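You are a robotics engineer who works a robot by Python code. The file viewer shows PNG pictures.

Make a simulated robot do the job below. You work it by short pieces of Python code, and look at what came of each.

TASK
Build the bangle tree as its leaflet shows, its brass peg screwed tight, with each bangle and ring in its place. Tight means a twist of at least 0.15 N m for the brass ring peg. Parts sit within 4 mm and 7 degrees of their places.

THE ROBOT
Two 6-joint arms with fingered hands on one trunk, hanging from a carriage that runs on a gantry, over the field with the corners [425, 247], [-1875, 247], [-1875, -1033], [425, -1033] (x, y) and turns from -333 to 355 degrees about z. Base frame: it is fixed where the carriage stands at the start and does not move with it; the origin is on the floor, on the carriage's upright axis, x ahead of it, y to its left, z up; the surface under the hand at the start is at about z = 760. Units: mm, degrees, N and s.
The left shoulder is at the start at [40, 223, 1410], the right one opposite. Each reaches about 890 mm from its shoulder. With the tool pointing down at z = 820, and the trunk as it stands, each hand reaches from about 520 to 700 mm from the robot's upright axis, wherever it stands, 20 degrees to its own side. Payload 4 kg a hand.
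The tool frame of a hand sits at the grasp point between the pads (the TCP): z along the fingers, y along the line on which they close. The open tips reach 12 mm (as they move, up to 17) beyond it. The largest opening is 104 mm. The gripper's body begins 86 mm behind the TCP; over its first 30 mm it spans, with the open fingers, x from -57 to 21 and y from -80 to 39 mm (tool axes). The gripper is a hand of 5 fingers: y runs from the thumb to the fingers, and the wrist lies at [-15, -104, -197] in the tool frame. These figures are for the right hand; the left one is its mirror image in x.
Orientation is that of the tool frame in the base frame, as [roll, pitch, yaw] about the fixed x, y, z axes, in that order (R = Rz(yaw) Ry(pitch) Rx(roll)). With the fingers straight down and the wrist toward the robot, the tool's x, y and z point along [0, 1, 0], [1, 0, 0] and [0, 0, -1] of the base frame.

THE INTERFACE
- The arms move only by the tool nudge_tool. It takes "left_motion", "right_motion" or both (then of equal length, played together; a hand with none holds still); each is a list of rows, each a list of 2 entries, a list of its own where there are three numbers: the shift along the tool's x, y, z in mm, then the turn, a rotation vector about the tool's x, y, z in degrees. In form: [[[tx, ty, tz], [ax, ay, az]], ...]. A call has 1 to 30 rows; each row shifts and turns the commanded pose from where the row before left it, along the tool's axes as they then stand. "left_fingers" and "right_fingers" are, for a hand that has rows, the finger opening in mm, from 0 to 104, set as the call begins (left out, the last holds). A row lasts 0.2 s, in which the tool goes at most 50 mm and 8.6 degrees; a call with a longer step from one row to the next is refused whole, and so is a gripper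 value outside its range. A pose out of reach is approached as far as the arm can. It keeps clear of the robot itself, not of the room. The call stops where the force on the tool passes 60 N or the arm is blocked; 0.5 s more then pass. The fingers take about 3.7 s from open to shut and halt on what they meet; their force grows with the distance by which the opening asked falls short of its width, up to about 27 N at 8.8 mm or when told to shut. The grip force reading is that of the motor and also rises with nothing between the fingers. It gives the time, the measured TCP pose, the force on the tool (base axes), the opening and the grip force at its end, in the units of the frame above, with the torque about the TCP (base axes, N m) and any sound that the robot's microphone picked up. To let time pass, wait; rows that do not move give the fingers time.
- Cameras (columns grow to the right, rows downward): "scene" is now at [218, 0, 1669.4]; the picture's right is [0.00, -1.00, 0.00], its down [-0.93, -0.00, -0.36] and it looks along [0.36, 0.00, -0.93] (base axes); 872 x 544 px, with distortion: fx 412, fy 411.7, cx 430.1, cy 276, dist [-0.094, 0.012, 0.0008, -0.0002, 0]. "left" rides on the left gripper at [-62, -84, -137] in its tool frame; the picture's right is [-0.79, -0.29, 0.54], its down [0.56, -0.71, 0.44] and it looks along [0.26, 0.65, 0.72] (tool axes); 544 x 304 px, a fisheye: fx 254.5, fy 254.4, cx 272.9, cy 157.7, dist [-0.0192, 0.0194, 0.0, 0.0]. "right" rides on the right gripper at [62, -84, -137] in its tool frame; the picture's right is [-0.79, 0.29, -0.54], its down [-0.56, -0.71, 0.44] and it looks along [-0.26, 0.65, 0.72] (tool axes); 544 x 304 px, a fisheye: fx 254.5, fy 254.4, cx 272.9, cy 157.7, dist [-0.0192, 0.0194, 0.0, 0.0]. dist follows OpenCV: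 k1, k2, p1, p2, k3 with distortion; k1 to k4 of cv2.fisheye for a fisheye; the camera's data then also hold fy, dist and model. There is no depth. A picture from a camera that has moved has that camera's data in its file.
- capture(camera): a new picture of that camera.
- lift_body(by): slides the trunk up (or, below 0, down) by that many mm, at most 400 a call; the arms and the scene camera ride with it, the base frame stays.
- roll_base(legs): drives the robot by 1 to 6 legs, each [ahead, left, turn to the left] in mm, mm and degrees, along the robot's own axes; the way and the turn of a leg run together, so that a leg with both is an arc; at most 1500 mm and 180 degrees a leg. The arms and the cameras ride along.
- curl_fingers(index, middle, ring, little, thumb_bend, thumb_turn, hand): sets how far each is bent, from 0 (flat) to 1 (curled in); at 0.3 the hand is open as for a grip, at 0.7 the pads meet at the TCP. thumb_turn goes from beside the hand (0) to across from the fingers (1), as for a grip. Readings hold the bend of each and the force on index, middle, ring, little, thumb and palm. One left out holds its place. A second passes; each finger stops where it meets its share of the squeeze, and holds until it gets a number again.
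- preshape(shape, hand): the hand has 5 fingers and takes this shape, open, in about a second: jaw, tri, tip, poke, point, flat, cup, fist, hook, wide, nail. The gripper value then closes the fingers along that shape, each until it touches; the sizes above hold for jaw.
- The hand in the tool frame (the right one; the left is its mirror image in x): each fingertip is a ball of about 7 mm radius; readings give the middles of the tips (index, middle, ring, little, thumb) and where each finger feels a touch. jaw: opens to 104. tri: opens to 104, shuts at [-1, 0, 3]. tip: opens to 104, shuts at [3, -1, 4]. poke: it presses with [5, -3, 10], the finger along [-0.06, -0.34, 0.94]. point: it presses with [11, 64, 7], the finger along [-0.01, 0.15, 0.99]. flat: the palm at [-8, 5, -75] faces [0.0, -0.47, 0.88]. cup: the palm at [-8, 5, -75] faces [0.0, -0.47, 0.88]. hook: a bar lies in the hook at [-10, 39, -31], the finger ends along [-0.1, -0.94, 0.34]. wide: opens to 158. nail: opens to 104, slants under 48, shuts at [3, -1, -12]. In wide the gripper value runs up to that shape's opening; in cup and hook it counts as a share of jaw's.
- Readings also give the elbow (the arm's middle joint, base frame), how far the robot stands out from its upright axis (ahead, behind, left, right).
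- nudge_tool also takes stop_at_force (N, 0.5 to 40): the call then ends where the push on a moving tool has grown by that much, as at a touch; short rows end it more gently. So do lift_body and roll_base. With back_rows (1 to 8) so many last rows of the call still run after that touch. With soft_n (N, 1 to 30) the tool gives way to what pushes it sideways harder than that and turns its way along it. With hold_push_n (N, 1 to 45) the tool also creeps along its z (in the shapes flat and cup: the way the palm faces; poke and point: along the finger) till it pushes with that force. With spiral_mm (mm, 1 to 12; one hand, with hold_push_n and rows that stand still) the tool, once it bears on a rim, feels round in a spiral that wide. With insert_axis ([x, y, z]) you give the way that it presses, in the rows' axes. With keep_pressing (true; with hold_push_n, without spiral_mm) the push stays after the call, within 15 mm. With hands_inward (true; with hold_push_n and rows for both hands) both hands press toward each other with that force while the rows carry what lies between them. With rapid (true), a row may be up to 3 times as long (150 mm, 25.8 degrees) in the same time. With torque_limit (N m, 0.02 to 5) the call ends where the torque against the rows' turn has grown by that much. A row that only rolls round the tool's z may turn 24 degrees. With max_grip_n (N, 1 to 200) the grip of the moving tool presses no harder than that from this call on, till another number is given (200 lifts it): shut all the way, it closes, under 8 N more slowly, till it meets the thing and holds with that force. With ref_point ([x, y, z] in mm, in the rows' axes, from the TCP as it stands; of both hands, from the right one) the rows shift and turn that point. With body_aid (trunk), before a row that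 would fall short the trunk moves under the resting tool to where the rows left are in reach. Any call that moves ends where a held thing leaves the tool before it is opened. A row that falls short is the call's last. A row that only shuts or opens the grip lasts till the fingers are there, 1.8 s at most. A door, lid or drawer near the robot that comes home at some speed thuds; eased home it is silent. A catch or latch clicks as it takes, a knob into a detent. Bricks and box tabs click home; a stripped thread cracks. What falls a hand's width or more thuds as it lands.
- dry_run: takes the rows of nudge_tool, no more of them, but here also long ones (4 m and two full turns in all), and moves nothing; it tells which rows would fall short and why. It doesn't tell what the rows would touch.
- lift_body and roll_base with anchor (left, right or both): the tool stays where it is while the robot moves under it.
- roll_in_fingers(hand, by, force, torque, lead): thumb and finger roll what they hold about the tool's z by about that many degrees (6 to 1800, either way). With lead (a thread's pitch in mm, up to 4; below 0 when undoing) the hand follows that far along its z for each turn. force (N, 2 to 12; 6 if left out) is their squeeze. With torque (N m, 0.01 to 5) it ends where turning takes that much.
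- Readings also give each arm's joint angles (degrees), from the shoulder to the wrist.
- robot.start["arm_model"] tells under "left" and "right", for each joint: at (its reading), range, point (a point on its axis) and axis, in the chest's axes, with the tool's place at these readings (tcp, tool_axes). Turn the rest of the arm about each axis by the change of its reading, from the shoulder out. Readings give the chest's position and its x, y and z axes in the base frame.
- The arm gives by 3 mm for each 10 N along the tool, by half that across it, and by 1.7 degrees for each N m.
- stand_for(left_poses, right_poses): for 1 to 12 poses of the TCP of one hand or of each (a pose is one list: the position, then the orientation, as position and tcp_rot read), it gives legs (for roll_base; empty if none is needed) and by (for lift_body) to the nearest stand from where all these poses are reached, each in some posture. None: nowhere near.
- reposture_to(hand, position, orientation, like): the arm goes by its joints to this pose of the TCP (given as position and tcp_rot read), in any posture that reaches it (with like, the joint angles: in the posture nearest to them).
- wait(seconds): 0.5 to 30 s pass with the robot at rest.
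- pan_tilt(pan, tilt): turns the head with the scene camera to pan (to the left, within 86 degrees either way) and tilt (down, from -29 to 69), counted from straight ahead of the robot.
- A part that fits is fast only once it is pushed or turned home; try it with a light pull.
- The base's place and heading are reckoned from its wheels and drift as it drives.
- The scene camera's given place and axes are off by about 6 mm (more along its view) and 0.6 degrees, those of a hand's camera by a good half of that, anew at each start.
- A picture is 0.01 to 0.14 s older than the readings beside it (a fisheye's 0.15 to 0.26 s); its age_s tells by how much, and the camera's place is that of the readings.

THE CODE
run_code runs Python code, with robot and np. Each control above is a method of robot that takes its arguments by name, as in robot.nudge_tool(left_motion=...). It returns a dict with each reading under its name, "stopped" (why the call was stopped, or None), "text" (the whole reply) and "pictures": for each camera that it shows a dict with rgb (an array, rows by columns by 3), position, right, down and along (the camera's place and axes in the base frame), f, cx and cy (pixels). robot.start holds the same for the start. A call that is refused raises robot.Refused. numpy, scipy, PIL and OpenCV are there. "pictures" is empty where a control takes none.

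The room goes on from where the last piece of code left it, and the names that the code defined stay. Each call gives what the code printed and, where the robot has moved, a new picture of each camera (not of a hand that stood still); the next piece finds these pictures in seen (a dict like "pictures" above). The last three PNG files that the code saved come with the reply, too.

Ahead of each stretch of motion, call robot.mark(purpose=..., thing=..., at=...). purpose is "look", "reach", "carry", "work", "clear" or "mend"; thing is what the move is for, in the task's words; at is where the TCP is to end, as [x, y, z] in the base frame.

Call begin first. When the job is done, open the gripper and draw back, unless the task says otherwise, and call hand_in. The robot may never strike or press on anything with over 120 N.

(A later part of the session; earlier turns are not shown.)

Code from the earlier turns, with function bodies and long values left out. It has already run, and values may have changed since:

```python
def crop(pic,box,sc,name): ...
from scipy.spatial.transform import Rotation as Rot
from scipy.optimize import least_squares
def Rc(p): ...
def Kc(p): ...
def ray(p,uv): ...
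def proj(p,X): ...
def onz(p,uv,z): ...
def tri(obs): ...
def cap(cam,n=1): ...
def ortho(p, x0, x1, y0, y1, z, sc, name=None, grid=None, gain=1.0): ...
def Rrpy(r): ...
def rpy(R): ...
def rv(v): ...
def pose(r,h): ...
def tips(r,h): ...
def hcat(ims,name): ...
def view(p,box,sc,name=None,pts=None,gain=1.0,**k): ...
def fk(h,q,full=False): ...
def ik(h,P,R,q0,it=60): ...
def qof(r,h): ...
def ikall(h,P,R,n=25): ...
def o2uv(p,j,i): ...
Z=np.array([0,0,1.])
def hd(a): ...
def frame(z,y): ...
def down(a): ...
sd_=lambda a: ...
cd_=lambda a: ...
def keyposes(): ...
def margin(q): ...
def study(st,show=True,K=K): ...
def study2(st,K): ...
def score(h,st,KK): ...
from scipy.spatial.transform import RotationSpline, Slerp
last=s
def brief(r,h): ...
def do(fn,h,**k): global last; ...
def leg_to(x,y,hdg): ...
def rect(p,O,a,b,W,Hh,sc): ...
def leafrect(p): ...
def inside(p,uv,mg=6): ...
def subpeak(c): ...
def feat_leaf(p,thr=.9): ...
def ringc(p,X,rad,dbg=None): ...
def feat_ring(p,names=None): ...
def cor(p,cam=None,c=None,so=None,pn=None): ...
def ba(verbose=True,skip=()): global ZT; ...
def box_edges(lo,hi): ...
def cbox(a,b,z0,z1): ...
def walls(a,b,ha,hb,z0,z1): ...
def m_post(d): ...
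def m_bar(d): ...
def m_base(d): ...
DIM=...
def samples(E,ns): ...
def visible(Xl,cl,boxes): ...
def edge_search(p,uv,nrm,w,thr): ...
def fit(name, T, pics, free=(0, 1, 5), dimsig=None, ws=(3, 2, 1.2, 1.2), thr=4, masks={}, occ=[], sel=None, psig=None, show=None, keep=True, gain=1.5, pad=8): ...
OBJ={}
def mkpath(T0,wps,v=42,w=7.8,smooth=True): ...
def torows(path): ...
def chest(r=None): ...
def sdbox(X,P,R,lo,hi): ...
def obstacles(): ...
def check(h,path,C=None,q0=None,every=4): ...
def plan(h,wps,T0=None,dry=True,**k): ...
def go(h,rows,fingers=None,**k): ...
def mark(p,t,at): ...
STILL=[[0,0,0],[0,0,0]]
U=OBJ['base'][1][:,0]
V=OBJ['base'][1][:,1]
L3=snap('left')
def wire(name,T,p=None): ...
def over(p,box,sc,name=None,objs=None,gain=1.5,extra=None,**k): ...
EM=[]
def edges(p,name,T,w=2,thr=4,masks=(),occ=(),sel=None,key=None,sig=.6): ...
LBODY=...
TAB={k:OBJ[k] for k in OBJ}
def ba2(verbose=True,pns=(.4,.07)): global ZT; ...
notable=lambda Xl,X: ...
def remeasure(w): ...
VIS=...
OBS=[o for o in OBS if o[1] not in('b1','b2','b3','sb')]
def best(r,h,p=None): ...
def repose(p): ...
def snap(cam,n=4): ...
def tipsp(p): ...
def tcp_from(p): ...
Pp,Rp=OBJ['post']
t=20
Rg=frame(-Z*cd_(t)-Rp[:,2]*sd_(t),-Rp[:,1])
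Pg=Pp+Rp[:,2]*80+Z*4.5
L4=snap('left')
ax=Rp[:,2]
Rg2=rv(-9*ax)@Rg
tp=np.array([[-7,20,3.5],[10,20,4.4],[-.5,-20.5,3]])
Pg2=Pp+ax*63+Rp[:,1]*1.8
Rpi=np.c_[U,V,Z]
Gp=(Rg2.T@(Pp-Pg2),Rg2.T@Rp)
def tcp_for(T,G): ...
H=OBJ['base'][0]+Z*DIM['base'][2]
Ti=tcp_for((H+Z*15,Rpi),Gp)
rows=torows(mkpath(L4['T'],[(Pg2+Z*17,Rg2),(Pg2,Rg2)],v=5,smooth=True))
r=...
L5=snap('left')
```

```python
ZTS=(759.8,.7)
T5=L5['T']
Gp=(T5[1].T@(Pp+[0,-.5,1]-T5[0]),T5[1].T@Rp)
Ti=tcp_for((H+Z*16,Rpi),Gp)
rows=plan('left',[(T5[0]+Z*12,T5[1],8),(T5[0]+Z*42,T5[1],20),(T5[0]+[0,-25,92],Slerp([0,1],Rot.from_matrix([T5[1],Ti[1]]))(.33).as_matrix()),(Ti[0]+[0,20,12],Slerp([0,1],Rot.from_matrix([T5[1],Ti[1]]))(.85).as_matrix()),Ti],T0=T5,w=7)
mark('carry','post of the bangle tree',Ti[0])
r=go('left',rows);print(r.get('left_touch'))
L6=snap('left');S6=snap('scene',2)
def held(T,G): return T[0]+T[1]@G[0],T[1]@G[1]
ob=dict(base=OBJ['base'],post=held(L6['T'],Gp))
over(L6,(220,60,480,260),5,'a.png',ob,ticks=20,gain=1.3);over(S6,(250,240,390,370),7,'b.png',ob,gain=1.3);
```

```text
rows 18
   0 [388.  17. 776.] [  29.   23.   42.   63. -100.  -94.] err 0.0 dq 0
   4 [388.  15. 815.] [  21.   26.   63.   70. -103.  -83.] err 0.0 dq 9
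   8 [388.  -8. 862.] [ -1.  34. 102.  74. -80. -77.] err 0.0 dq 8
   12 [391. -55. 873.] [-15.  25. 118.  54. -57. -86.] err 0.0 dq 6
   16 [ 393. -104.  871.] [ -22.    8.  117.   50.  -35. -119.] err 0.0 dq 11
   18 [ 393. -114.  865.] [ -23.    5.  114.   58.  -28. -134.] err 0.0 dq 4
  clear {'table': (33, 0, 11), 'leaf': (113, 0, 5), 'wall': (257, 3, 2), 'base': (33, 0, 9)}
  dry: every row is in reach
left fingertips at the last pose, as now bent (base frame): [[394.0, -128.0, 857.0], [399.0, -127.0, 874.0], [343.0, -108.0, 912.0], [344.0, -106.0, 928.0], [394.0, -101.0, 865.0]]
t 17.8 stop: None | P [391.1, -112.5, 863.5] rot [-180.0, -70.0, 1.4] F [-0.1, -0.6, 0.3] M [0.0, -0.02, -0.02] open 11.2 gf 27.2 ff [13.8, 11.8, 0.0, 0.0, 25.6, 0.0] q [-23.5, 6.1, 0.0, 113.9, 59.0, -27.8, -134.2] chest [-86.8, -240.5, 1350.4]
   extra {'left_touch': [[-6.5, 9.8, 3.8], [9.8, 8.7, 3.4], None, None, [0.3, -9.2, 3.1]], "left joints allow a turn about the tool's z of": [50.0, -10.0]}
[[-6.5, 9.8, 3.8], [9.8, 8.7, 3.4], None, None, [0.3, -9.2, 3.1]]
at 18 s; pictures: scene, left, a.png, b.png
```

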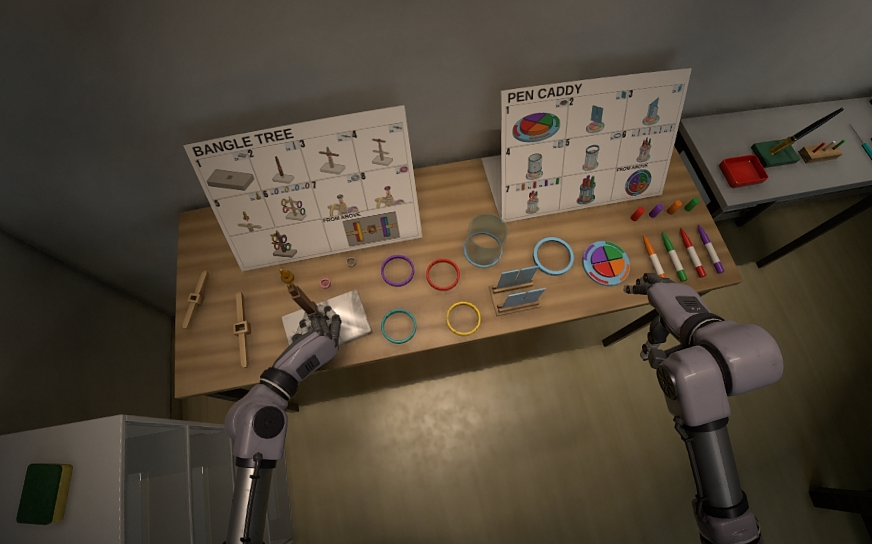

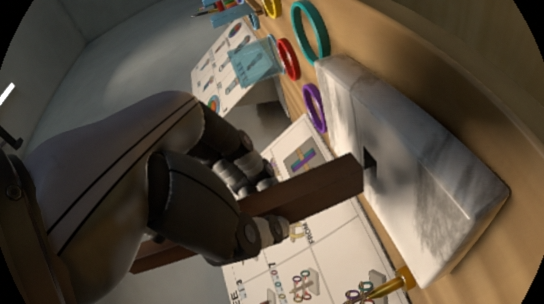

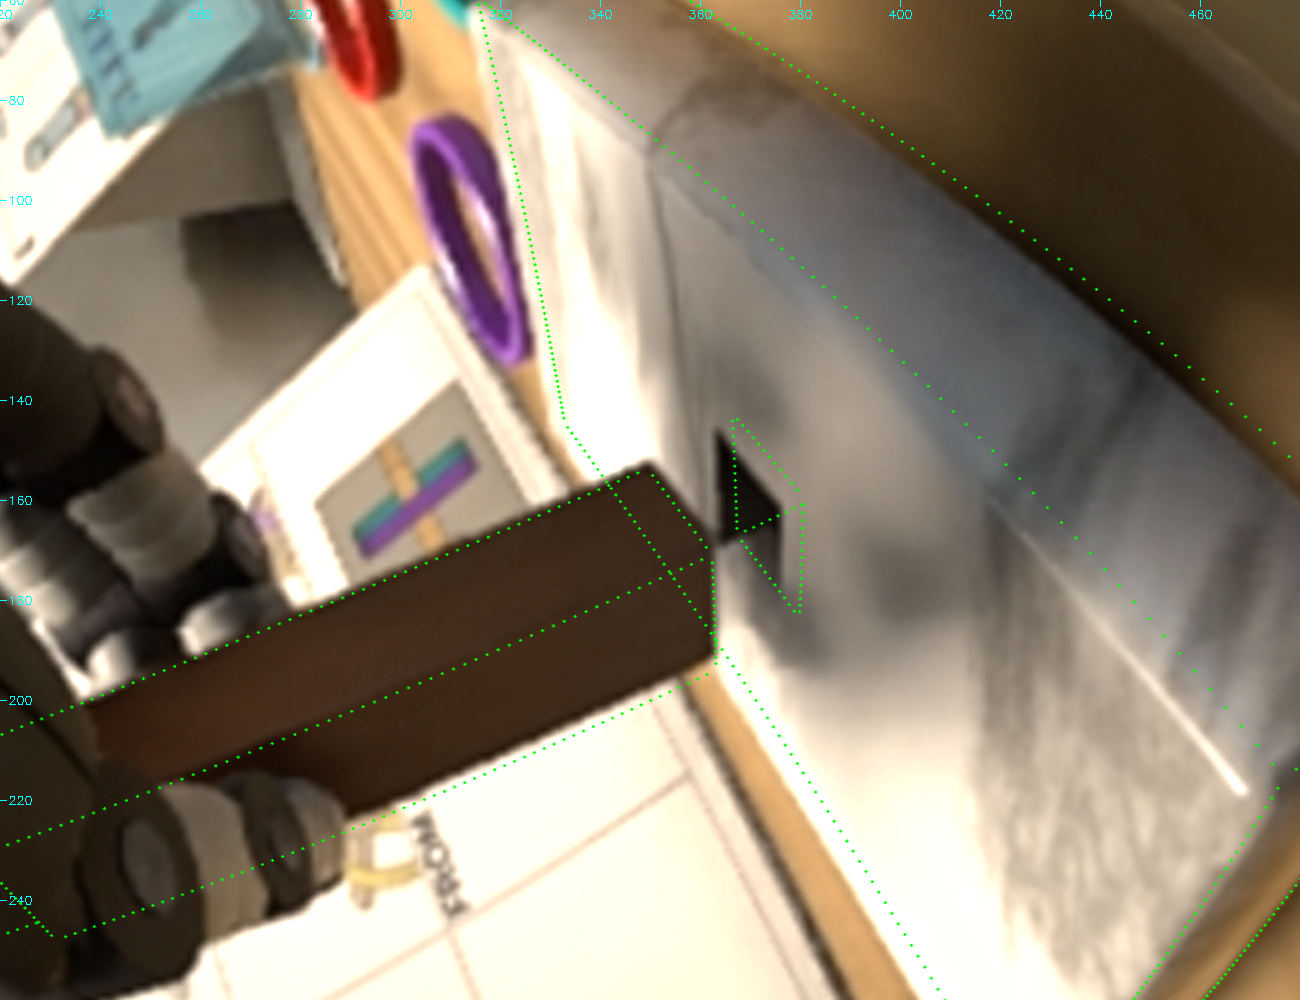

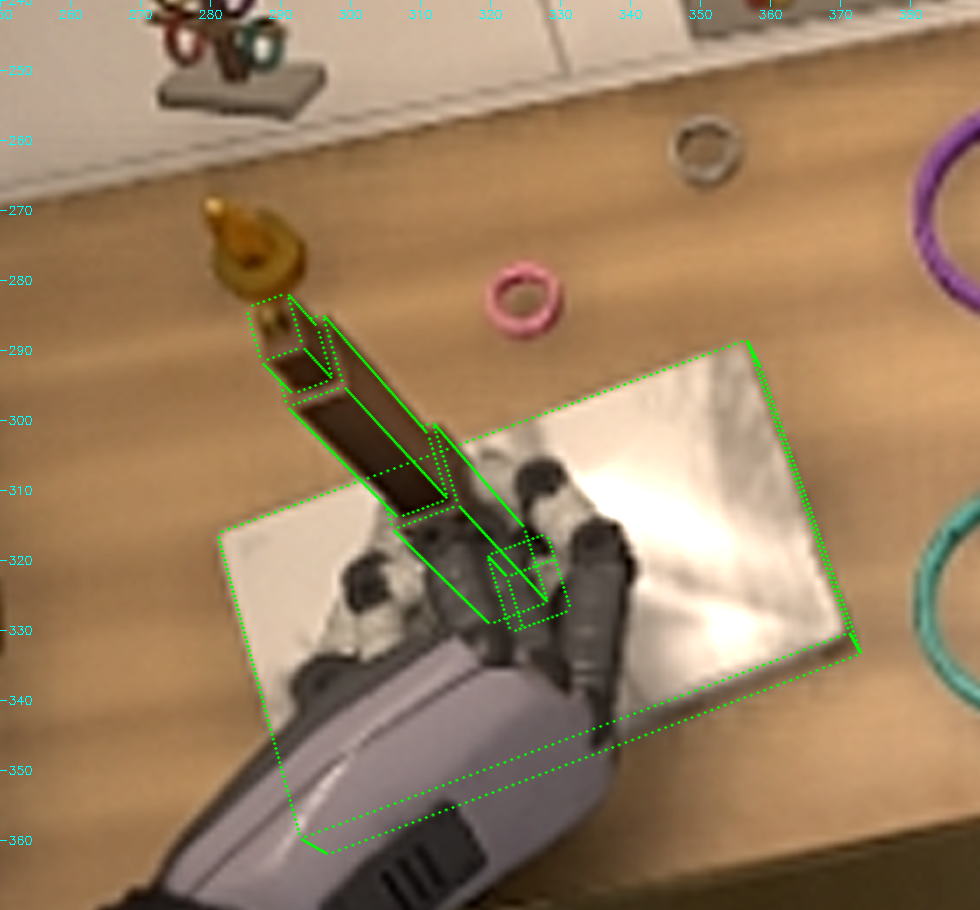

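```python
L4['masks']=L3['masks']
FM=[LBODY,[(195,95),(245,125),(268,156),(280,182),(236,203),(200,160)],[(240,212),(284,212),(290,228),(280,246),(250,260)]]
L5['masks']=FM;L6['masks']=FM
S6['masks']=[[(260,380),(275,355),(290,335),(299,318),(305,312),(316,313),(316,303),(331,303),(342,318),(338,355),(320,380)]]
for nm,p in dict(L4=L4,L5=L5,L6=L6,S6=S6).items():
    a=feat_leaf(p);b=feat_ring(p);print(nm,len(a),[o[1] for o in b]);OBS+=a+b
def init_pn(p,X,uv):
    o=least_squares(lambda x:np.r_[(proj(cor(p,pn=x),X)-uv).ravel()/.5,x/[3,3,3,.2,.2,.2]],np.zeros(6));p['pn']=o.x;print(o.x,o.fun[:-6]*.5)
hb=lambda a,b:H+U*a*12.5+V*b*9.4
init_pn(L6,np.array([hb(1,-1),hb(-1,-1),hb(1,1)]),np.array([(363.3,144.5),(376,162.5),(364.5,168.5)]))
TAB['post6']=held(tcp_from(L6),Gp)
POSTM=[(230,203),(350,150),(364,168),(365,192),(280,230)]
VIS+=[(L4,['post','base']),(L5,['base']),(L6,['base','post6']),(S6,['base','post6'])]
XM={(id(L6),'base'):[POSTM],(id(L5),'base'):[POSTM],(id(S6),'base'):[[(285,280),(320,300),(305,320)]]}
def mname(k): return k.rstrip('0123456789')
def remeasure(w):
    EM.clear()
    for p,ns in VIS:
        for n in ns: EM.extend(edges(p,mname(n),TAB[n],w,sel=notable,sig=1. if p['cam']=='scene' else .7,key=n,masks=XM.get((id(p),n),[])))
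TAB['post6']=held(L6['T'],Gp);pn6=L6['pn'].copy()
remeasure(2.5);EM[:]=[e for e in EM if not(e['p'] is L6 and e['key']=='post6')];EM.extend(edges(L6,'post',held(tcp_from(L6),Gp),3.5,key='post6'))
for w in (2.5,2,1.3):
    ba2(False,(.6,.07));remeasure(w)
ba2(True,(.6,.07))
ob=dict(base=TAB['base'],post=TAB['post6'])
over(L6,(220,40,520,300),4,'a.png',ob,ticks=20,gain=1.3);over(S6,(270,260,350,340),10,'b.png',ob,gain=1.3);
```

```text
L4 13 []
L5 14 []
L6 8 []
S6 40 ['pink', 'silver', 'purple', 'red', 'teal', 'yellow']
[-24.35  -1.46 -65.07  -1.09   0.3   -0.36] [  1.91  16.26 -11.39 -19.21   9.75   4.45]
scene [-2.08 -8.54 -2.16  0.43 -0.3  -0.47] [1.28 1.76 1.18 0.12 0.09 0.09]
right [-0.63  0.89 -4.5  -0.23 -0.41  0.13] [1.04 1.03 1.13 0.14 0.11 0.09]
left [ 4.78 -0.58  6.53 -0.77 -0.24  0.21] [0.49 0.52 0.59 0.08 0.08 0.08]
SOFF {0: array([-0.14, -1.38,  0.06]), 1: array([0., 0., 0.])} table 759.22 0.55
 pic scene 0.0 50 0.07 [-0.2   0.19 -0.18 -0.02 -0.03  0.03] [('post', 41, 0.69), ('base', 42, 0.14), ('long', 45, 0.21), ('short', 35, 0.08)]
 pic right 0.0 33 0.05 [ 0.02  0.19  0.24 -0.02  0.01 -0.04] [('post', 82, 0.1), ('base', 93, 0.21), ('long', 55, 0.12)]
 pic left 0.0 1 0.31 [ 0.13 -0.27 -0.41  0.01  0.04 -0.02] [('short', 109, 0.1)]
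 pic scene 2.2 45 0.07 [ 0.11 -0.04  0.1   0.02  0.01 -0.02] [('post', 94, 0.21), ('base', 64, 0.12), ('long', 36, 0.14), ('short', 101, 0.13)]
 pic left 2.2 27 0.06 [-0.74 -0.43 -0.23  0.01 -0.06  0.09] [('post', 19, 0.59), ('base', 34, 0.26)]
 pic right 2.2 3 0.15 [-0.04 -0.16 -0.3   0.01 -0.02  0.04] []
 pic left 6.3 11 0.05 [-1.04  0.06  0.08 -0.    0.    0.04] [('post', 89, 0.17), ('base', 55, 0.21), ('long', 32, 0.07)]
 pic left 7.6 12 0.04 [ 0.74  0.09  0.53 -0.06  0.06 -0.11] [('post', 81, 0.12), ('base', 66, 0.22), ('long', 45, 0.16)]
 pic scene 7.6 46 0.04 [ 0.01 -0.06  0.09 -0.    0.01 -0.01] [('base', 64, 0.13)]
 pic left 9.7 13 0.07 [ 0.1  -0.18  0.67  0.02 -0.08  0.02] [('post', 91, 0.18), ('base', 81, 0.17)]
 pic left 13.7 14 0.06 [ 0.73  0.24 -0.4  -0.06  0.   -0.01] [('base', 50, 0.14)]
 pic left 17.8 8 17.64 [-18.83   1.77 -57.46   0.11   0.01  -1.03] [('base', 70, 0.45), ('post6', 38, 0.26)]
 pic scene 17.8 46 0.03 [ 0.06 -0.14 -0.02  0.01  0.01 -0.01] [('base', 27, 0.08), ('post6', 15, 0.4)]
base [ 396.66 -115.54  759.24] [-0.   -0.   10.12] [0.48 0.49 0.56 0.02 0.02 0.13]
long [425.55  68.66 759.21] [-0.   -0.   91.92] [0.45 0.46 0.56 0.02 0.02 0.17]
post [325.43  17.58 771.2 ] [173.33  90.   171.33] [0.46 0.51 0.56 0.02 0.02 0.11]
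post6 [382.08 -99.83 802.47] [ 4.89  7.98 24.36] [2.96 1.44 1.09 0.49 0.97 1.48]
short [513.29 172.11 759.21] [-0.  -0.  69.6] [1.08 0.69 0.56 0.02 0.02 0.22]
{'post': array([ 24.28,  17.86,  19.15,  13.66,  13.35,   9.68,  99.84, 190.09, 212.29]), 'long': array([ 29.58,  24.38,  19.91,  19.82,  14.4 ,  11.8 ,  12.35, 164.  ]), 'short': array([ 24.41,  19.96,  19.92,  14.61,  10.48,  12.28,  11.67, 134.  ]), 'base': array([ 98.95, 169.19,  26.29,  25.53,  18.69])}
{'lBL': [564.2, 67.5, 761.9], 'lBR': [566.6, -353.9, 761.0], 'lTR': [717.1, -353.0, 1023.1], 'pink': [496.3, -119.7, 762.0], 'purple': [494.3, -283.1, 765.3], 'red': [464.2, -380.0, 765.1], 'silver': [536.5, -183.0, 766.0], 'tFL': [759.2, 225.5, 759.0], 'teal': [367.4, -264.0, 765.4], 'yellow': [355.2, -400.5, 764.7]}
at 18 s; pictures: a.png, b.png
```

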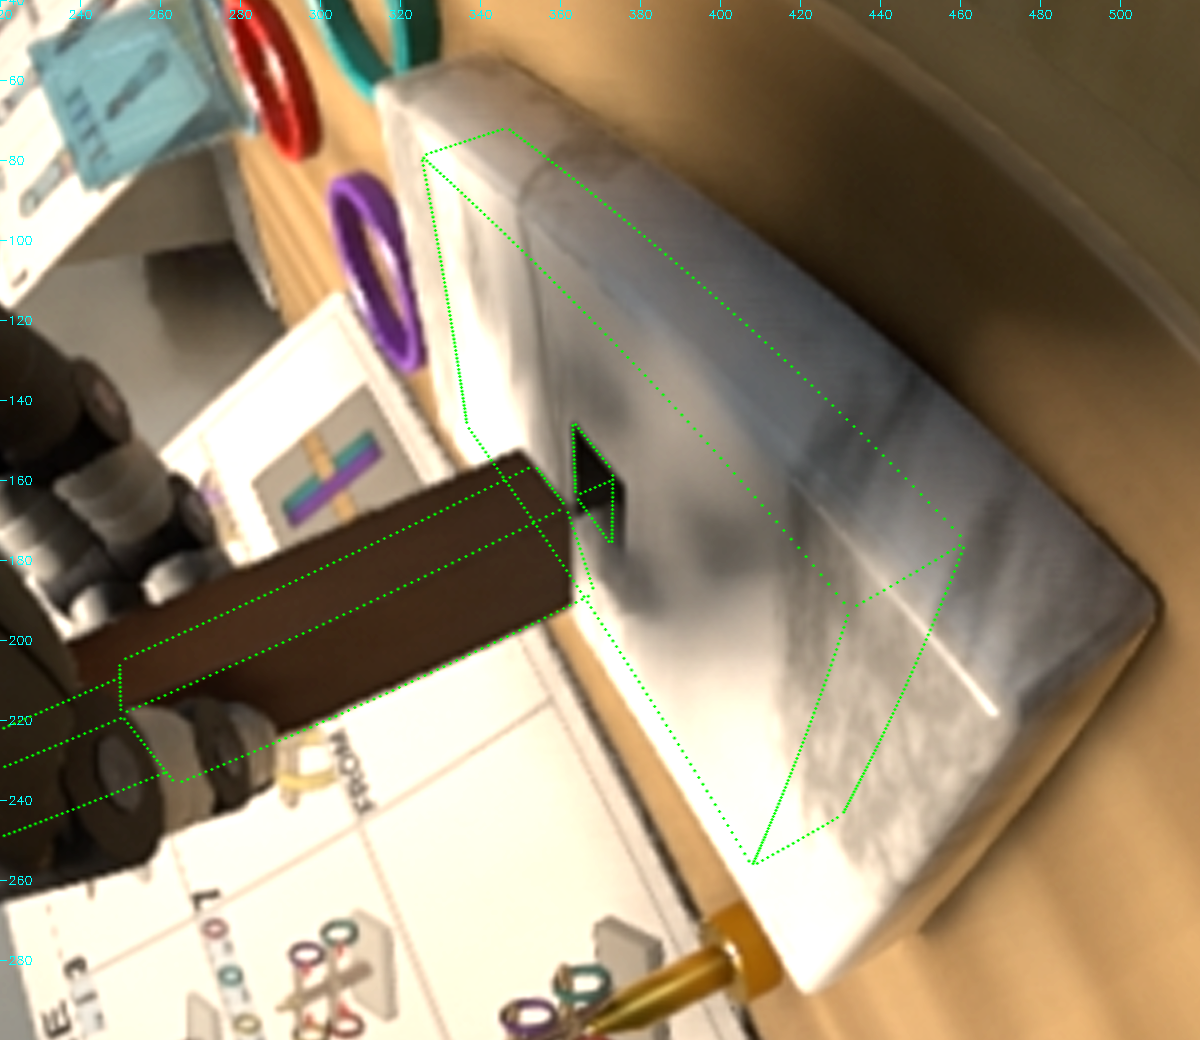

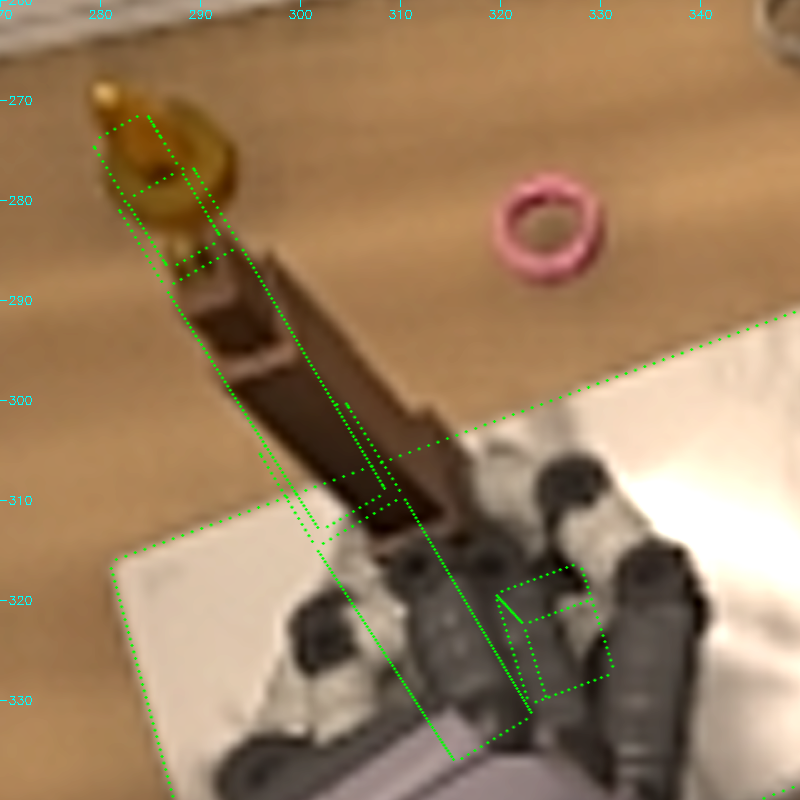

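```python
L6['pn']=np.zeros(6);H=TAB['base'][0]+Z*DIM['base'][2]
init_pn(L6,np.array([hb(-1,-1),hb(-1,1),hb(1,-1)]),np.array([(363.3,144.5),(376,162.5),(364.5,168.5)]))
TAB['post6']=held(L6['T'],Gp)
remeasure(2.5);EM[:]=[e for e in EM if not(e['p'] is L6 and e['key']=='post6')];EM.extend(edges(L6,'post',held(tcp_from(L6),Gp),3.5,key='post6'))
for w in (2.5,2,1.3):
    ba2(False,(.6,.07));remeasure(w)
ba2(True,(.6,.07))
ob=dict(base=TAB['base'],post=TAB['post6'])
over(L6,(220,40,520,300),4,'a.png',ob,ticks=20,gain=1.3);over(S6,(270,260,350,340),10,'b.png',ob,gain=1.3);over(L6,(320,130,400,210),10,'c.png',ob,gain=3);
```

```text
[ 1.73 -2.06 -1.39 -0.03 -0.03 -0.03] [-0.42  0.48  0.75 -0.64 -0.36  0.2 ]
scene [-2.06 -8.94 -2.55  0.35 -0.33 -0.27] [1.23 1.71 1.17 0.11 0.08 0.07]
right [-1.12  1.05 -6.06 -0.33 -0.44  0.24] [1.05 1.01 1.06 0.13 0.11 0.09]
left [ 4.88 -1.79  5.82 -0.9  -0.16  0.33] [0.44 0.47 0.51 0.07 0.07 0.07]
SOFF {0: array([ 0.58, -1.34, -0.03]), 1: array([0., 0., 0.])} table 760.55 0.46
 pic scene 0.0 50 0.07 [-0.04  0.09 -0.29  0.   -0.03 -0.  ] [('post', 41, 0.67), ('base', 42, 0.19), ('long', 46, 0.2), ('short', 35, 0.1)]
 pic right 0.0 33 0.05 [ 0.09  0.15  0.25 -0.02  0.01 -0.03] [('post', 82, 0.1), ('base', 92, 0.2), ('long', 38, 0.05)]
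 pic left 0.0 1 0.44 [-0.02 -0.07 -0.26  0.01  0.02 -0.01] [('short', 110, 0.1)]
 pic scene 2.2 45 0.07 [ 0.08 -0.03  0.17  0.01  0.01 -0.  ] [('post', 94, 0.23), ('base', 64, 0.13), ('long', 72, 0.14), ('short', 101, 0.15)]
 pic left 2.2 27 0.09 [-1.16 -0.54 -0.34  0.09 -0.09  0.25] [('post', 19, 0.58), ('base', 34, 0.19)]
 pic right 2.2 3 0.16 [-0.12 -0.12 -0.32  0.01 -0.03  0.04] []
 pic left 6.3 11 0.05 [-1.01  0.24  0.03 -0.   -0.01  0.07] [('post', 89, 0.15), ('base', 55, 0.19), ('long', 32, 0.08)]
 pic left 7.6 12 0.05 [ 0.78  0.35  0.45 -0.05  0.04 -0.08] [('post', 82, 0.12), ('base', 67, 0.21), ('long', 62, 0.15)]
 pic scene 7.6 46 0.04 [-0.05 -0.02  0.1  -0.01  0.01  0.  ] [('base', 64, 0.14)]
 pic left 9.7 13 0.07 [-0.07  0.05  0.32  0.02 -0.07  0.04] [('post', 90, 0.17), ('base', 81, 0.2)]
 pic left 13.7 14 0.06 [ 0.6   0.42 -0.54 -0.04  0.   -0.  ] [('base', 49, 0.13)]
 pic left 17.8 8 0.24 [ 0.39 -0.67  0.39 -0.03  0.27 -0.14] [('base', 103, 0.27), ('post6', 61, 0.14)]
 pic scene 17.8 46 0.04 [-0.01 -0.09 -0.    0.    0.01  0.  ] [('base', 27, 0.1), ('post6', 45, 0.1)]
base [ 396.11 -114.57  760.57] [-0.    0.   10.13] [0.4  0.49 0.47 0.02 0.02 0.1 ]
long [425.17  69.16 760.55] [-0.   -0.   91.72] [0.42 0.48 0.47 0.02 0.02 0.16]
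post [325.32  18.4  772.54] [170.51  90.   168.32] [0.41 0.51 0.46 0.02 0.02 0.09]
post6 [ 395.03 -114.01  797.56] [-0.61  0.34  9.06] [1.28 0.8  0.59 0.24 0.46 0.68]
short [513.63 172.25 760.55] [ 0.    0.   69.51] [1.06 0.7  0.47 0.02 0.02 0.21]
{'post': array([ 24.76,  17.77,  19.08,  13.64,  13.75,   9.71,  99.65, 189.79, 212.03]), 'long': array([ 29.72,  24.26,  20.5 ,  19.88,  14.37,  12.25,  11.47, 164.  ]), 'short': array([ 24.4 ,  19.94,  20.16,  14.6 ,  10.48,  12.21,  11.74, 134.  ]), 'base': array([ 98.66, 168.85,  26.11,  25.47,  18.5 ])}
{'lBL': [564.2, 67.4, 763.2], 'lBR': [564.6, -353.4, 762.3], 'lTR': [715.3, -353.4, 1023.6], 'pink': [495.6, -119.3, 763.3], 'purple': [492.9, -282.5, 766.5], 'red': [462.5, -379.2, 766.3], 'silver': [535.5, -182.7, 767.1], 'tFL': [759.1, 224.8, 760.3], 'teal': [366.2, -262.9, 766.7], 'yellow': [353.5, -399.2, 766.0]}
at 18 s; pictures: a.png, b.png, c.png
```

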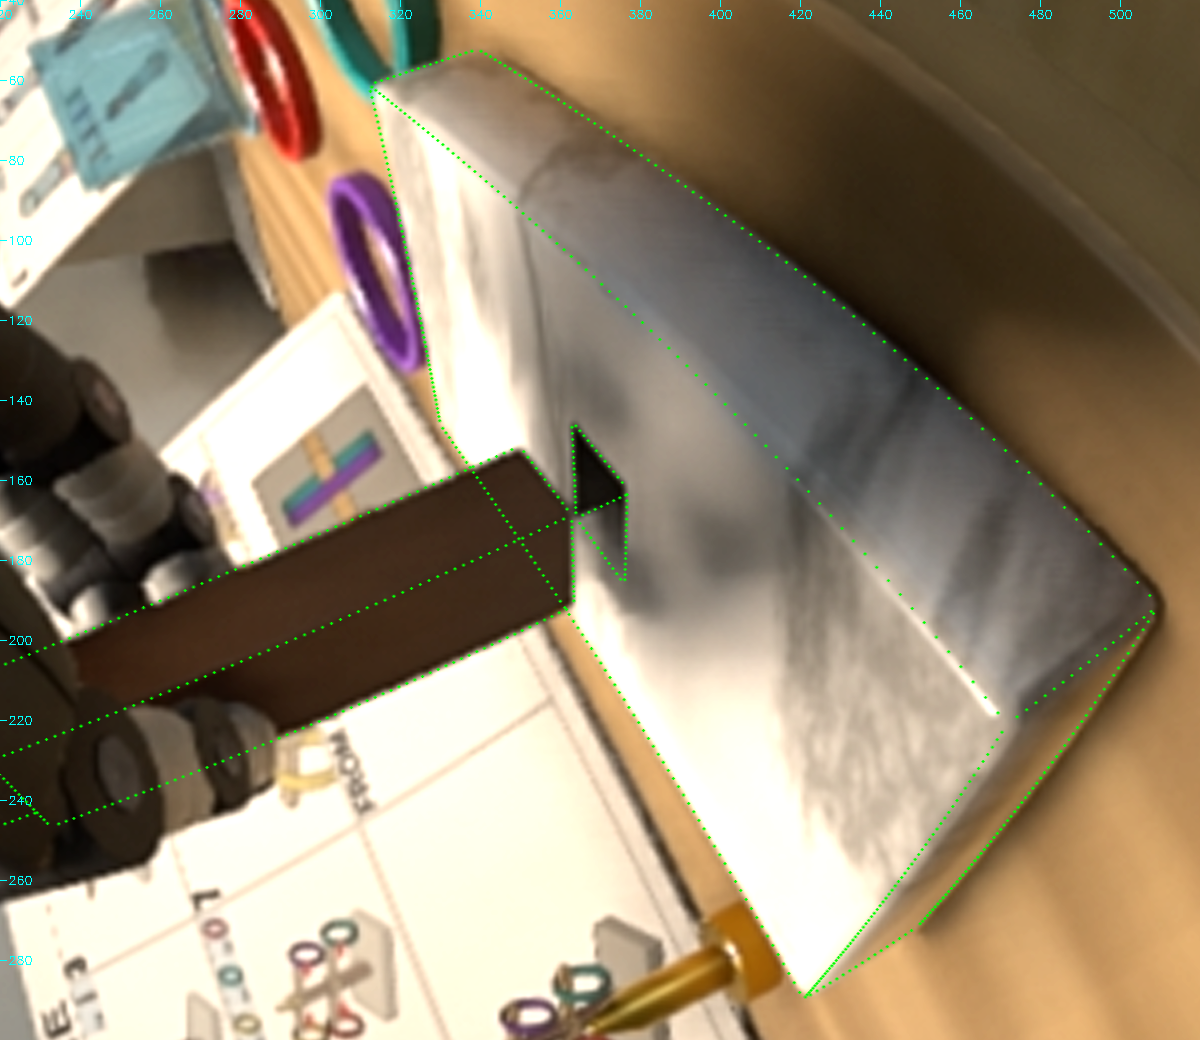

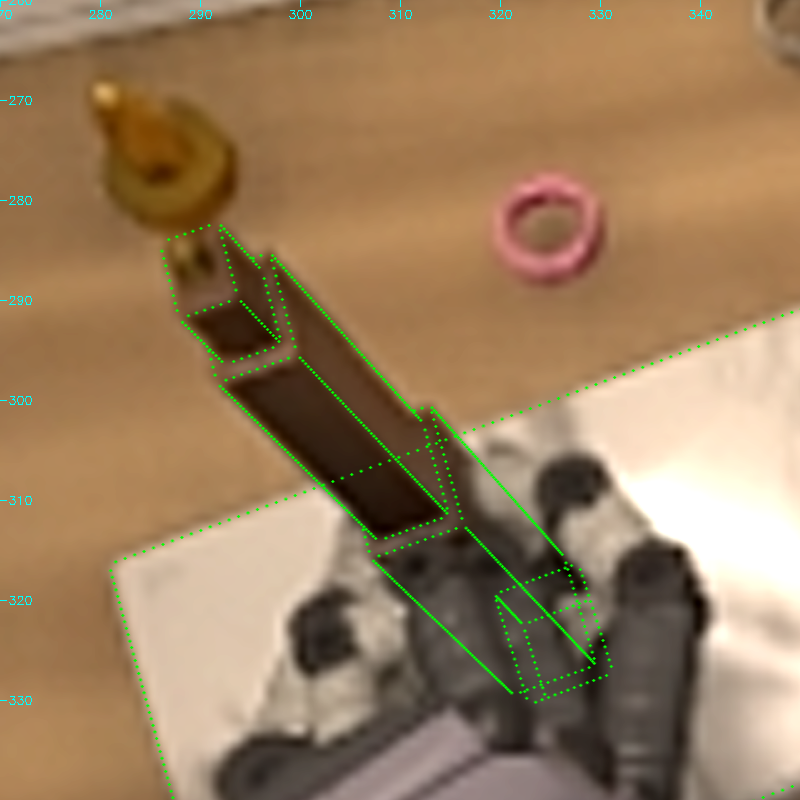

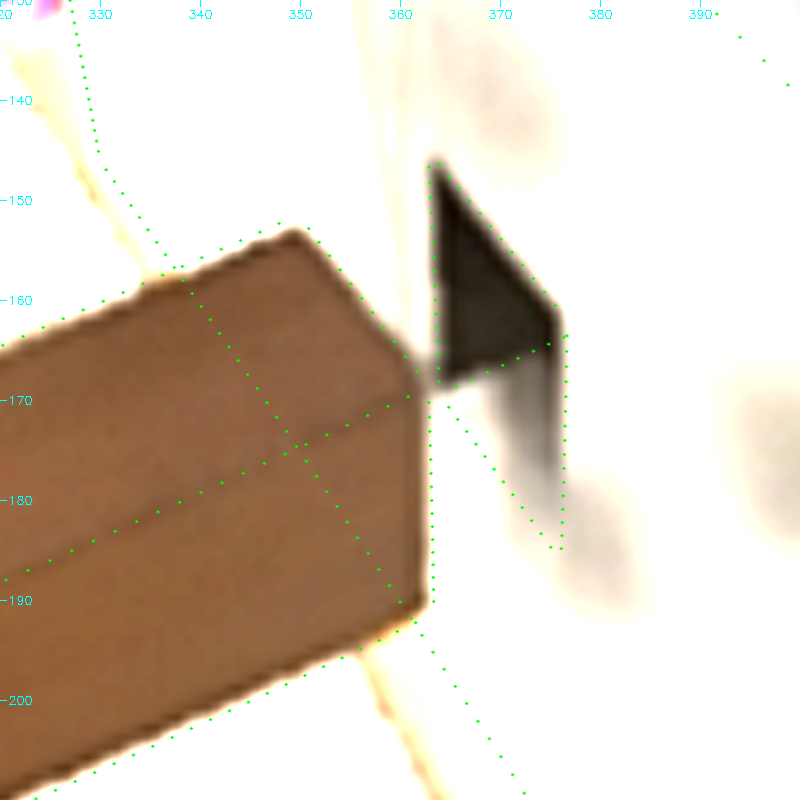

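```python
OBJ.update({k:TAB[k] for k in ('base','long','short')});H=OBJ['base'][0]+Z*DIM['base'][2];U=OBJ['base'][1][:,0];V=OBJ['base'][1][:,1];Rpi=OBJ['base'][1]
def rel(T,O): return T[1].T@(O[0]-T[0]),T[1].T@O[1]
T6=tcp_from(L6);G6=rel(T6,TAB['post6']);print(T6[0],L6['T'][0])
tch=np.array([[-6.9,9.2,3.5],[9.8,9.3,3.2],[.45,-9.2,3.1]]);print((tch-G6[0])@G6[1])
P5=fit('post',TAB['post'],[L5],free=range(6),psig=[.5,2,.5,4,.3,2],masks={0:FM},ws=(4,3,2,1.3),sel=lambda X,k:X[:,2]<99,show='a.png')
print(P5[0]-TAB['post'][0],np.degrees(Rot.from_matrix(P5[1]@TAB['post'][1].T).as_rotvec()))
G5=rel(tcp_from(L5),P5);print((tch-G5[0])@G5[1]);h=held(T6,G5);print(h[0],rpy(h[1]))
```

```text
[ 391.97 -111.27  862.68] [ 391.72 -111.    864.06]
[[-3.25 -6.66 57.35]
 [ 2.12 -7.66 73.14]
 [ 1.28 11.22 64.6 ]]
post P [324.34  20.13 774.6 ] rpy [-76.4   88.29 -79.06] dims [ 24.76  17.77  19.08  13.64  13.75   9.71  99.65 189.79 212.03] n [72] med 0.09 sd [0.23 0.42 0.55 0.22 0.69 0.53]
[-0.98  1.73  2.06] [-1.68 -0.33 -0.48]
[[-0.62 -8.88 56.15]
 [ 4.89 -9.52 71.9 ]
 [ 3.87  9.17 62.99]]
[ 392.48 -110.99  798.93] [ 0.57 -0.2   8.74]
at 18 s; pictures: a.png
```

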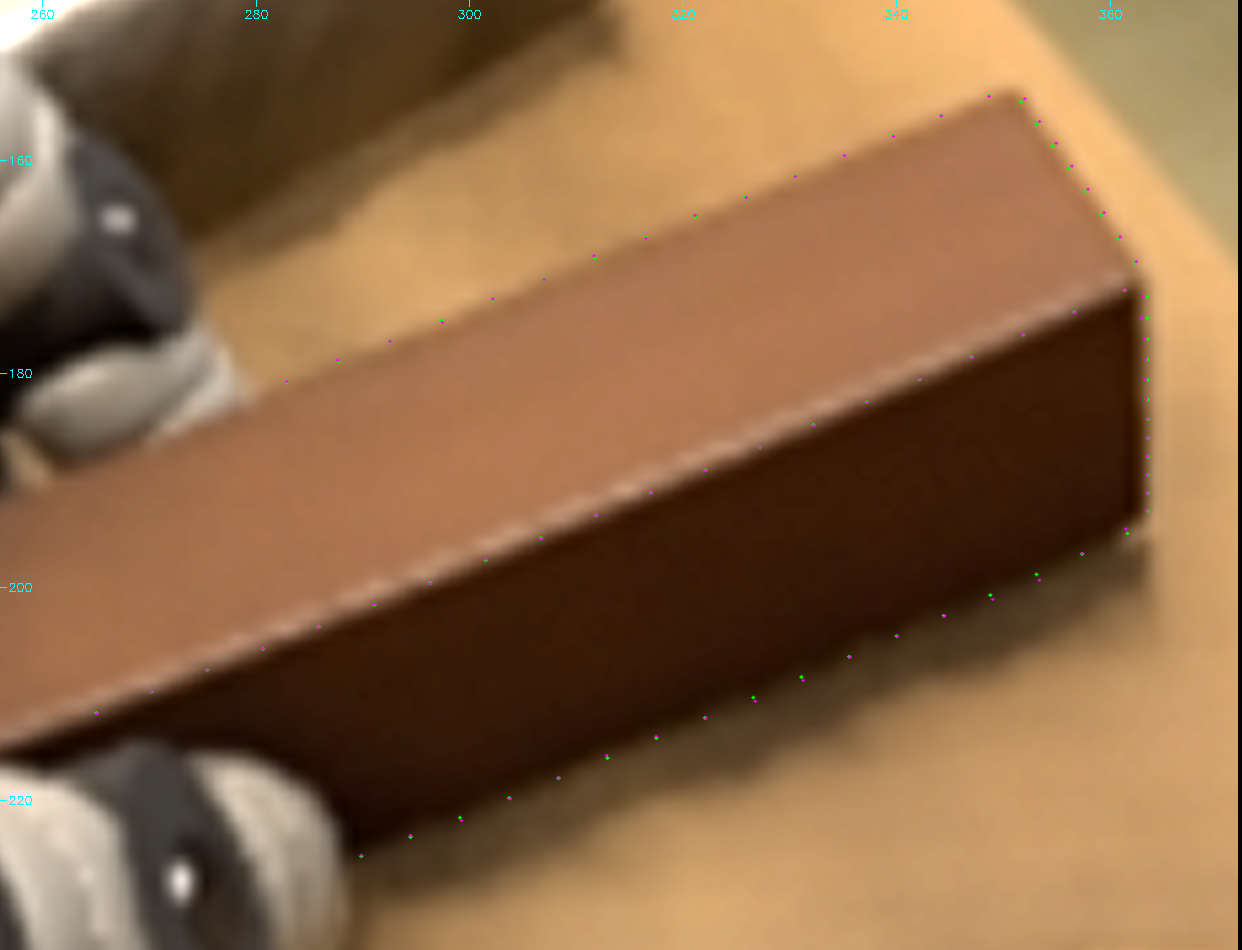

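```python
Oest=(np.array([393.5,-112.2,798.4]),Rrpy([0,0.05,8.9]));Gp=rel(T6,Oest)
Ti=tcp_for((H+Z*2,Rpi),Gp)
mark('carry','post of the bangle tree',Ti[0])
r=go('left',torows(mkpath(T6,[Ti],v=5)))
L7=snap('left');S7=snap('scene',2);L7['masks']=FM
print(Ti[0],L7['T'][0])
b7=fit('base',OBJ['base'],[L7],free=range(6),psig=[2,2,2,.2,.2,.2],masks={0:FM+[POSTM]},sel=lambda X,k:X[:,2]>2)
p7=held(tcp_from(L7),Gp);print(rel(b7,p7)[0]-Z*DIM['base'][2],rpy(rel(b7,p7)[1]))
over(L7,(320,130,400,210),10,'c.png',dict(base=b7,post=p7),gain=1.8);
```

```text
t 19.1 stop: None | P [395.1, -117.6, 855.6] rot [179.4, -70.0, 2.7] F [0.4, 0.4, -0.1] M [0.03, 0.02, 0.02] open 11.2 gf 26.7 ff [13.7, 11.8, 0.0, 0.0, 25.5, 0.2] q [-22.5, 4.5, 0.0, 112.0, 58.9, -27.2, -135.6] chest [-86.7, -240.6, 1350.4]
   extra {'left_touch': [[-7.1, 10.5, 3.5], [10.1, 9.0, 2.7], None, None, [0.1, -8.9, 2.6]], "left joints allow a turn about the tool's z of": [50.0, -10.0]}
[ 394.51 -113.69  852.96] [ 395.93 -116.33  855.79]
base P [ 396.41 -114.01  761.89] rpy [-0.32  0.08  9.8 ] dims [ 98.66 168.85  26.11  25.47  18.5 ] n [156] med 0.24 sd [0.18 0.05 0.07 0.05 0.07 0.05]
[ 0.73 -3.75  3.5 ] [ 0.12 -0.28 -0.24]
at 19 s; pictures: scene, left, c.png
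```

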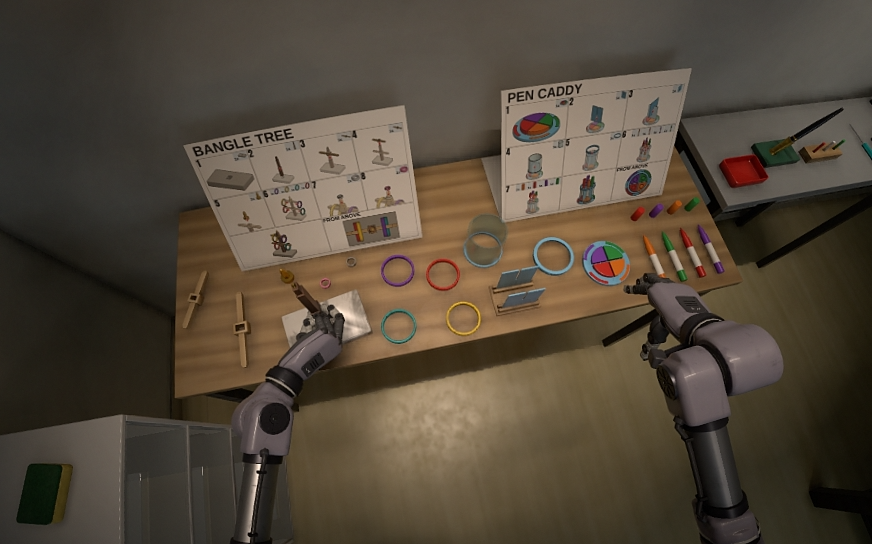

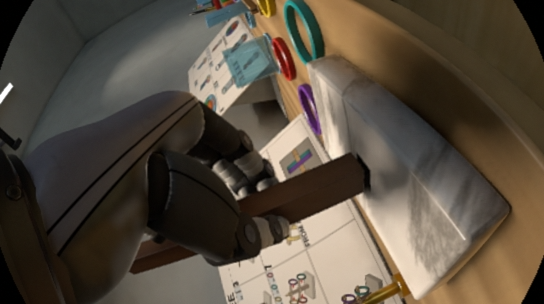

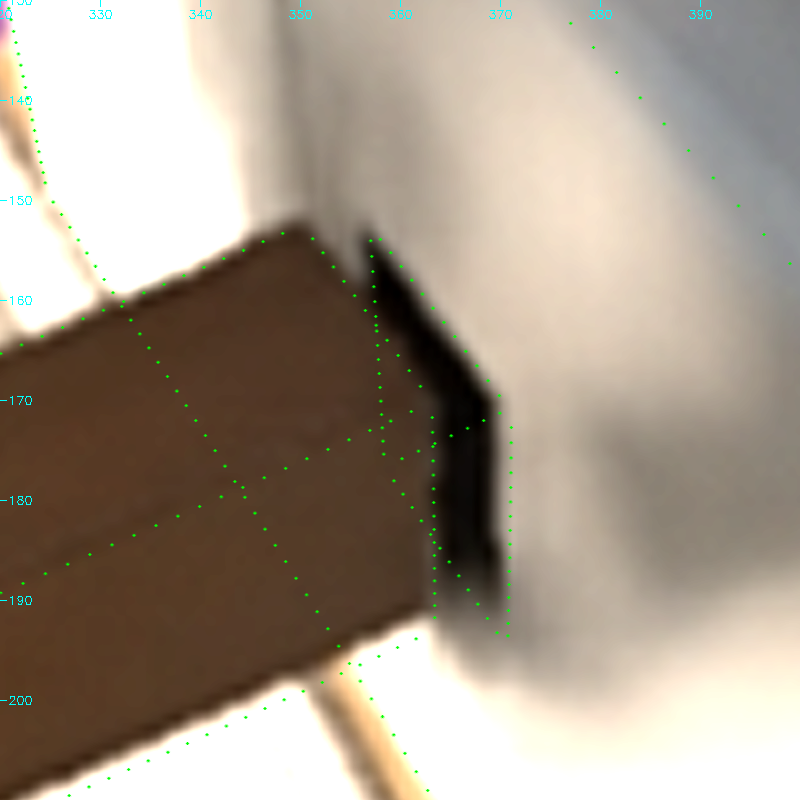

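```python
def shift(h,d,n=1,turn=(0,0,0),about=None):
    P,R=best(last,h);Q=rv(turn);c=P if about is None else np.asarray(about,float);P2=Q@(P-c)+c+d
    return torows([(P+(P2-P)*k/n,rv(np.array(turn,float)*k/n)@R) for k in range(n+1)])
mark('carry','post of the bangle tree',Ti[0])
r=go('left',shift('left',-.5*U+3.7*V-1.5*Z,2))
L8=snap('left',2);a=view(L8,(320,130,400,210),8,gain=1.8)
mark('work','post of the bangle tree',Ti[0]-Z*22)
r=go('left',[STILL]*5,hold_push_n=14,spiral_mm=4,insert_axis=(L8['T'][1].T@-Z).tolist());print(r['text'][-700:])
L9=snap('left');S9=snap('scene',2);L9['masks']=FM
hcat([a,view(L9,(320,130,400,210),8,gain=1.8)],'a.png');print(L8['T'][0],L9['T'][0])
```

```text
t 19.8 stop: None | P [394.4, -113.7, 853.9] rot [179.4, -70.0, 2.7] F [-0.6, 0.4, -0.7] M [0.0, 0.0, 0.01] open 11.2 gf 26.5 ff [13.7, 11.8, 0.0, 0.0, 25.5, 0.0] q [-22.8, 5.3, 0.0, 111.9, 60.1, -26.7, -136.1] chest [-86.8, -240.6, 1350.4]
   extra {'left_touch': [[-6.9, 9.9, 4.4], [9.5, 8.7, 2.1], None, None, [0.3, -8.7, 3.3]], "left joints allow a turn about the tool's z of": [50.0, -10.0]}
t 38.4 stop: None | P [392.7, -111.9, 830.5] rot [178.9, -70.2, 3.2] F [-0.5, -2.4, 6.6] M [-0.05, -0.05, 0.01] open 11.3 gf 27.2 ff [16.3, 12.3, 0.0, 0.1, 25.6, 0.0] q [-21.9, 6.6, 0.0, 107.5, 68.0, -24.8, -143.3] chest [-86.7, -241.0, 1350.4]
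   extra {'left_mean force': [-0.87, -0.14, 4.49], 'left_touch': [[-6.8, 10.2, 3.6], [10.0, 7.7, 3.1], None, None, [-0.8, -9.2, 2.8]], 'right_mean force': [-0.03, 0.0, -0.01], "left joints allow a turn about the tool's z of": [50.0, -10.0], 'the left tool went since the first touch': [-0.5, 2.3, 0.7]}
0.3, 0.3, 0.98]
right_finger forces: [0.0, 0.0, 0.0, 0.0, 0.0, 0.1]
right_fingertips: [[11.3, 57.9, 3.3], [-10.6, 58.6, 3.6], [-30.7, 58.3, 0.5], [-54.7, 55.1, -18.1], [0.2, -58.6, 1.9]]
right_joint angles: [-12.9, 28.7, 0.0, 127.5, 18.7, -74.7, 17.6]
right_elbow: [-162.9, -622.1, 1049.5]
left joints allow a turn about the tool's z of: [50.0, -10.0]
the left tool went since the first touch: [-0.5, 2.3, 0.7]
trunk travel left (down, up): [-523.0, 277.0]
robot x, y, heading: [-88.2, -242.1, -12.1]
stands out: [487.0, 117.0, 342.0, 461.0]
chest position: [-86.7, -241.0, 1350.4]
chest axes: [[0.9782, -0.2078, 0.0002], [0.2078, 0.9782, -0.0004], [-0.0001, 0.0005, 1.0]]
head pan, tilt: [0.0, 68.8]
[ 394.32 -113.12  854.26] [ 393.72 -111.13  831.32]
at 38 s; pictures: scene, left, a.png
```

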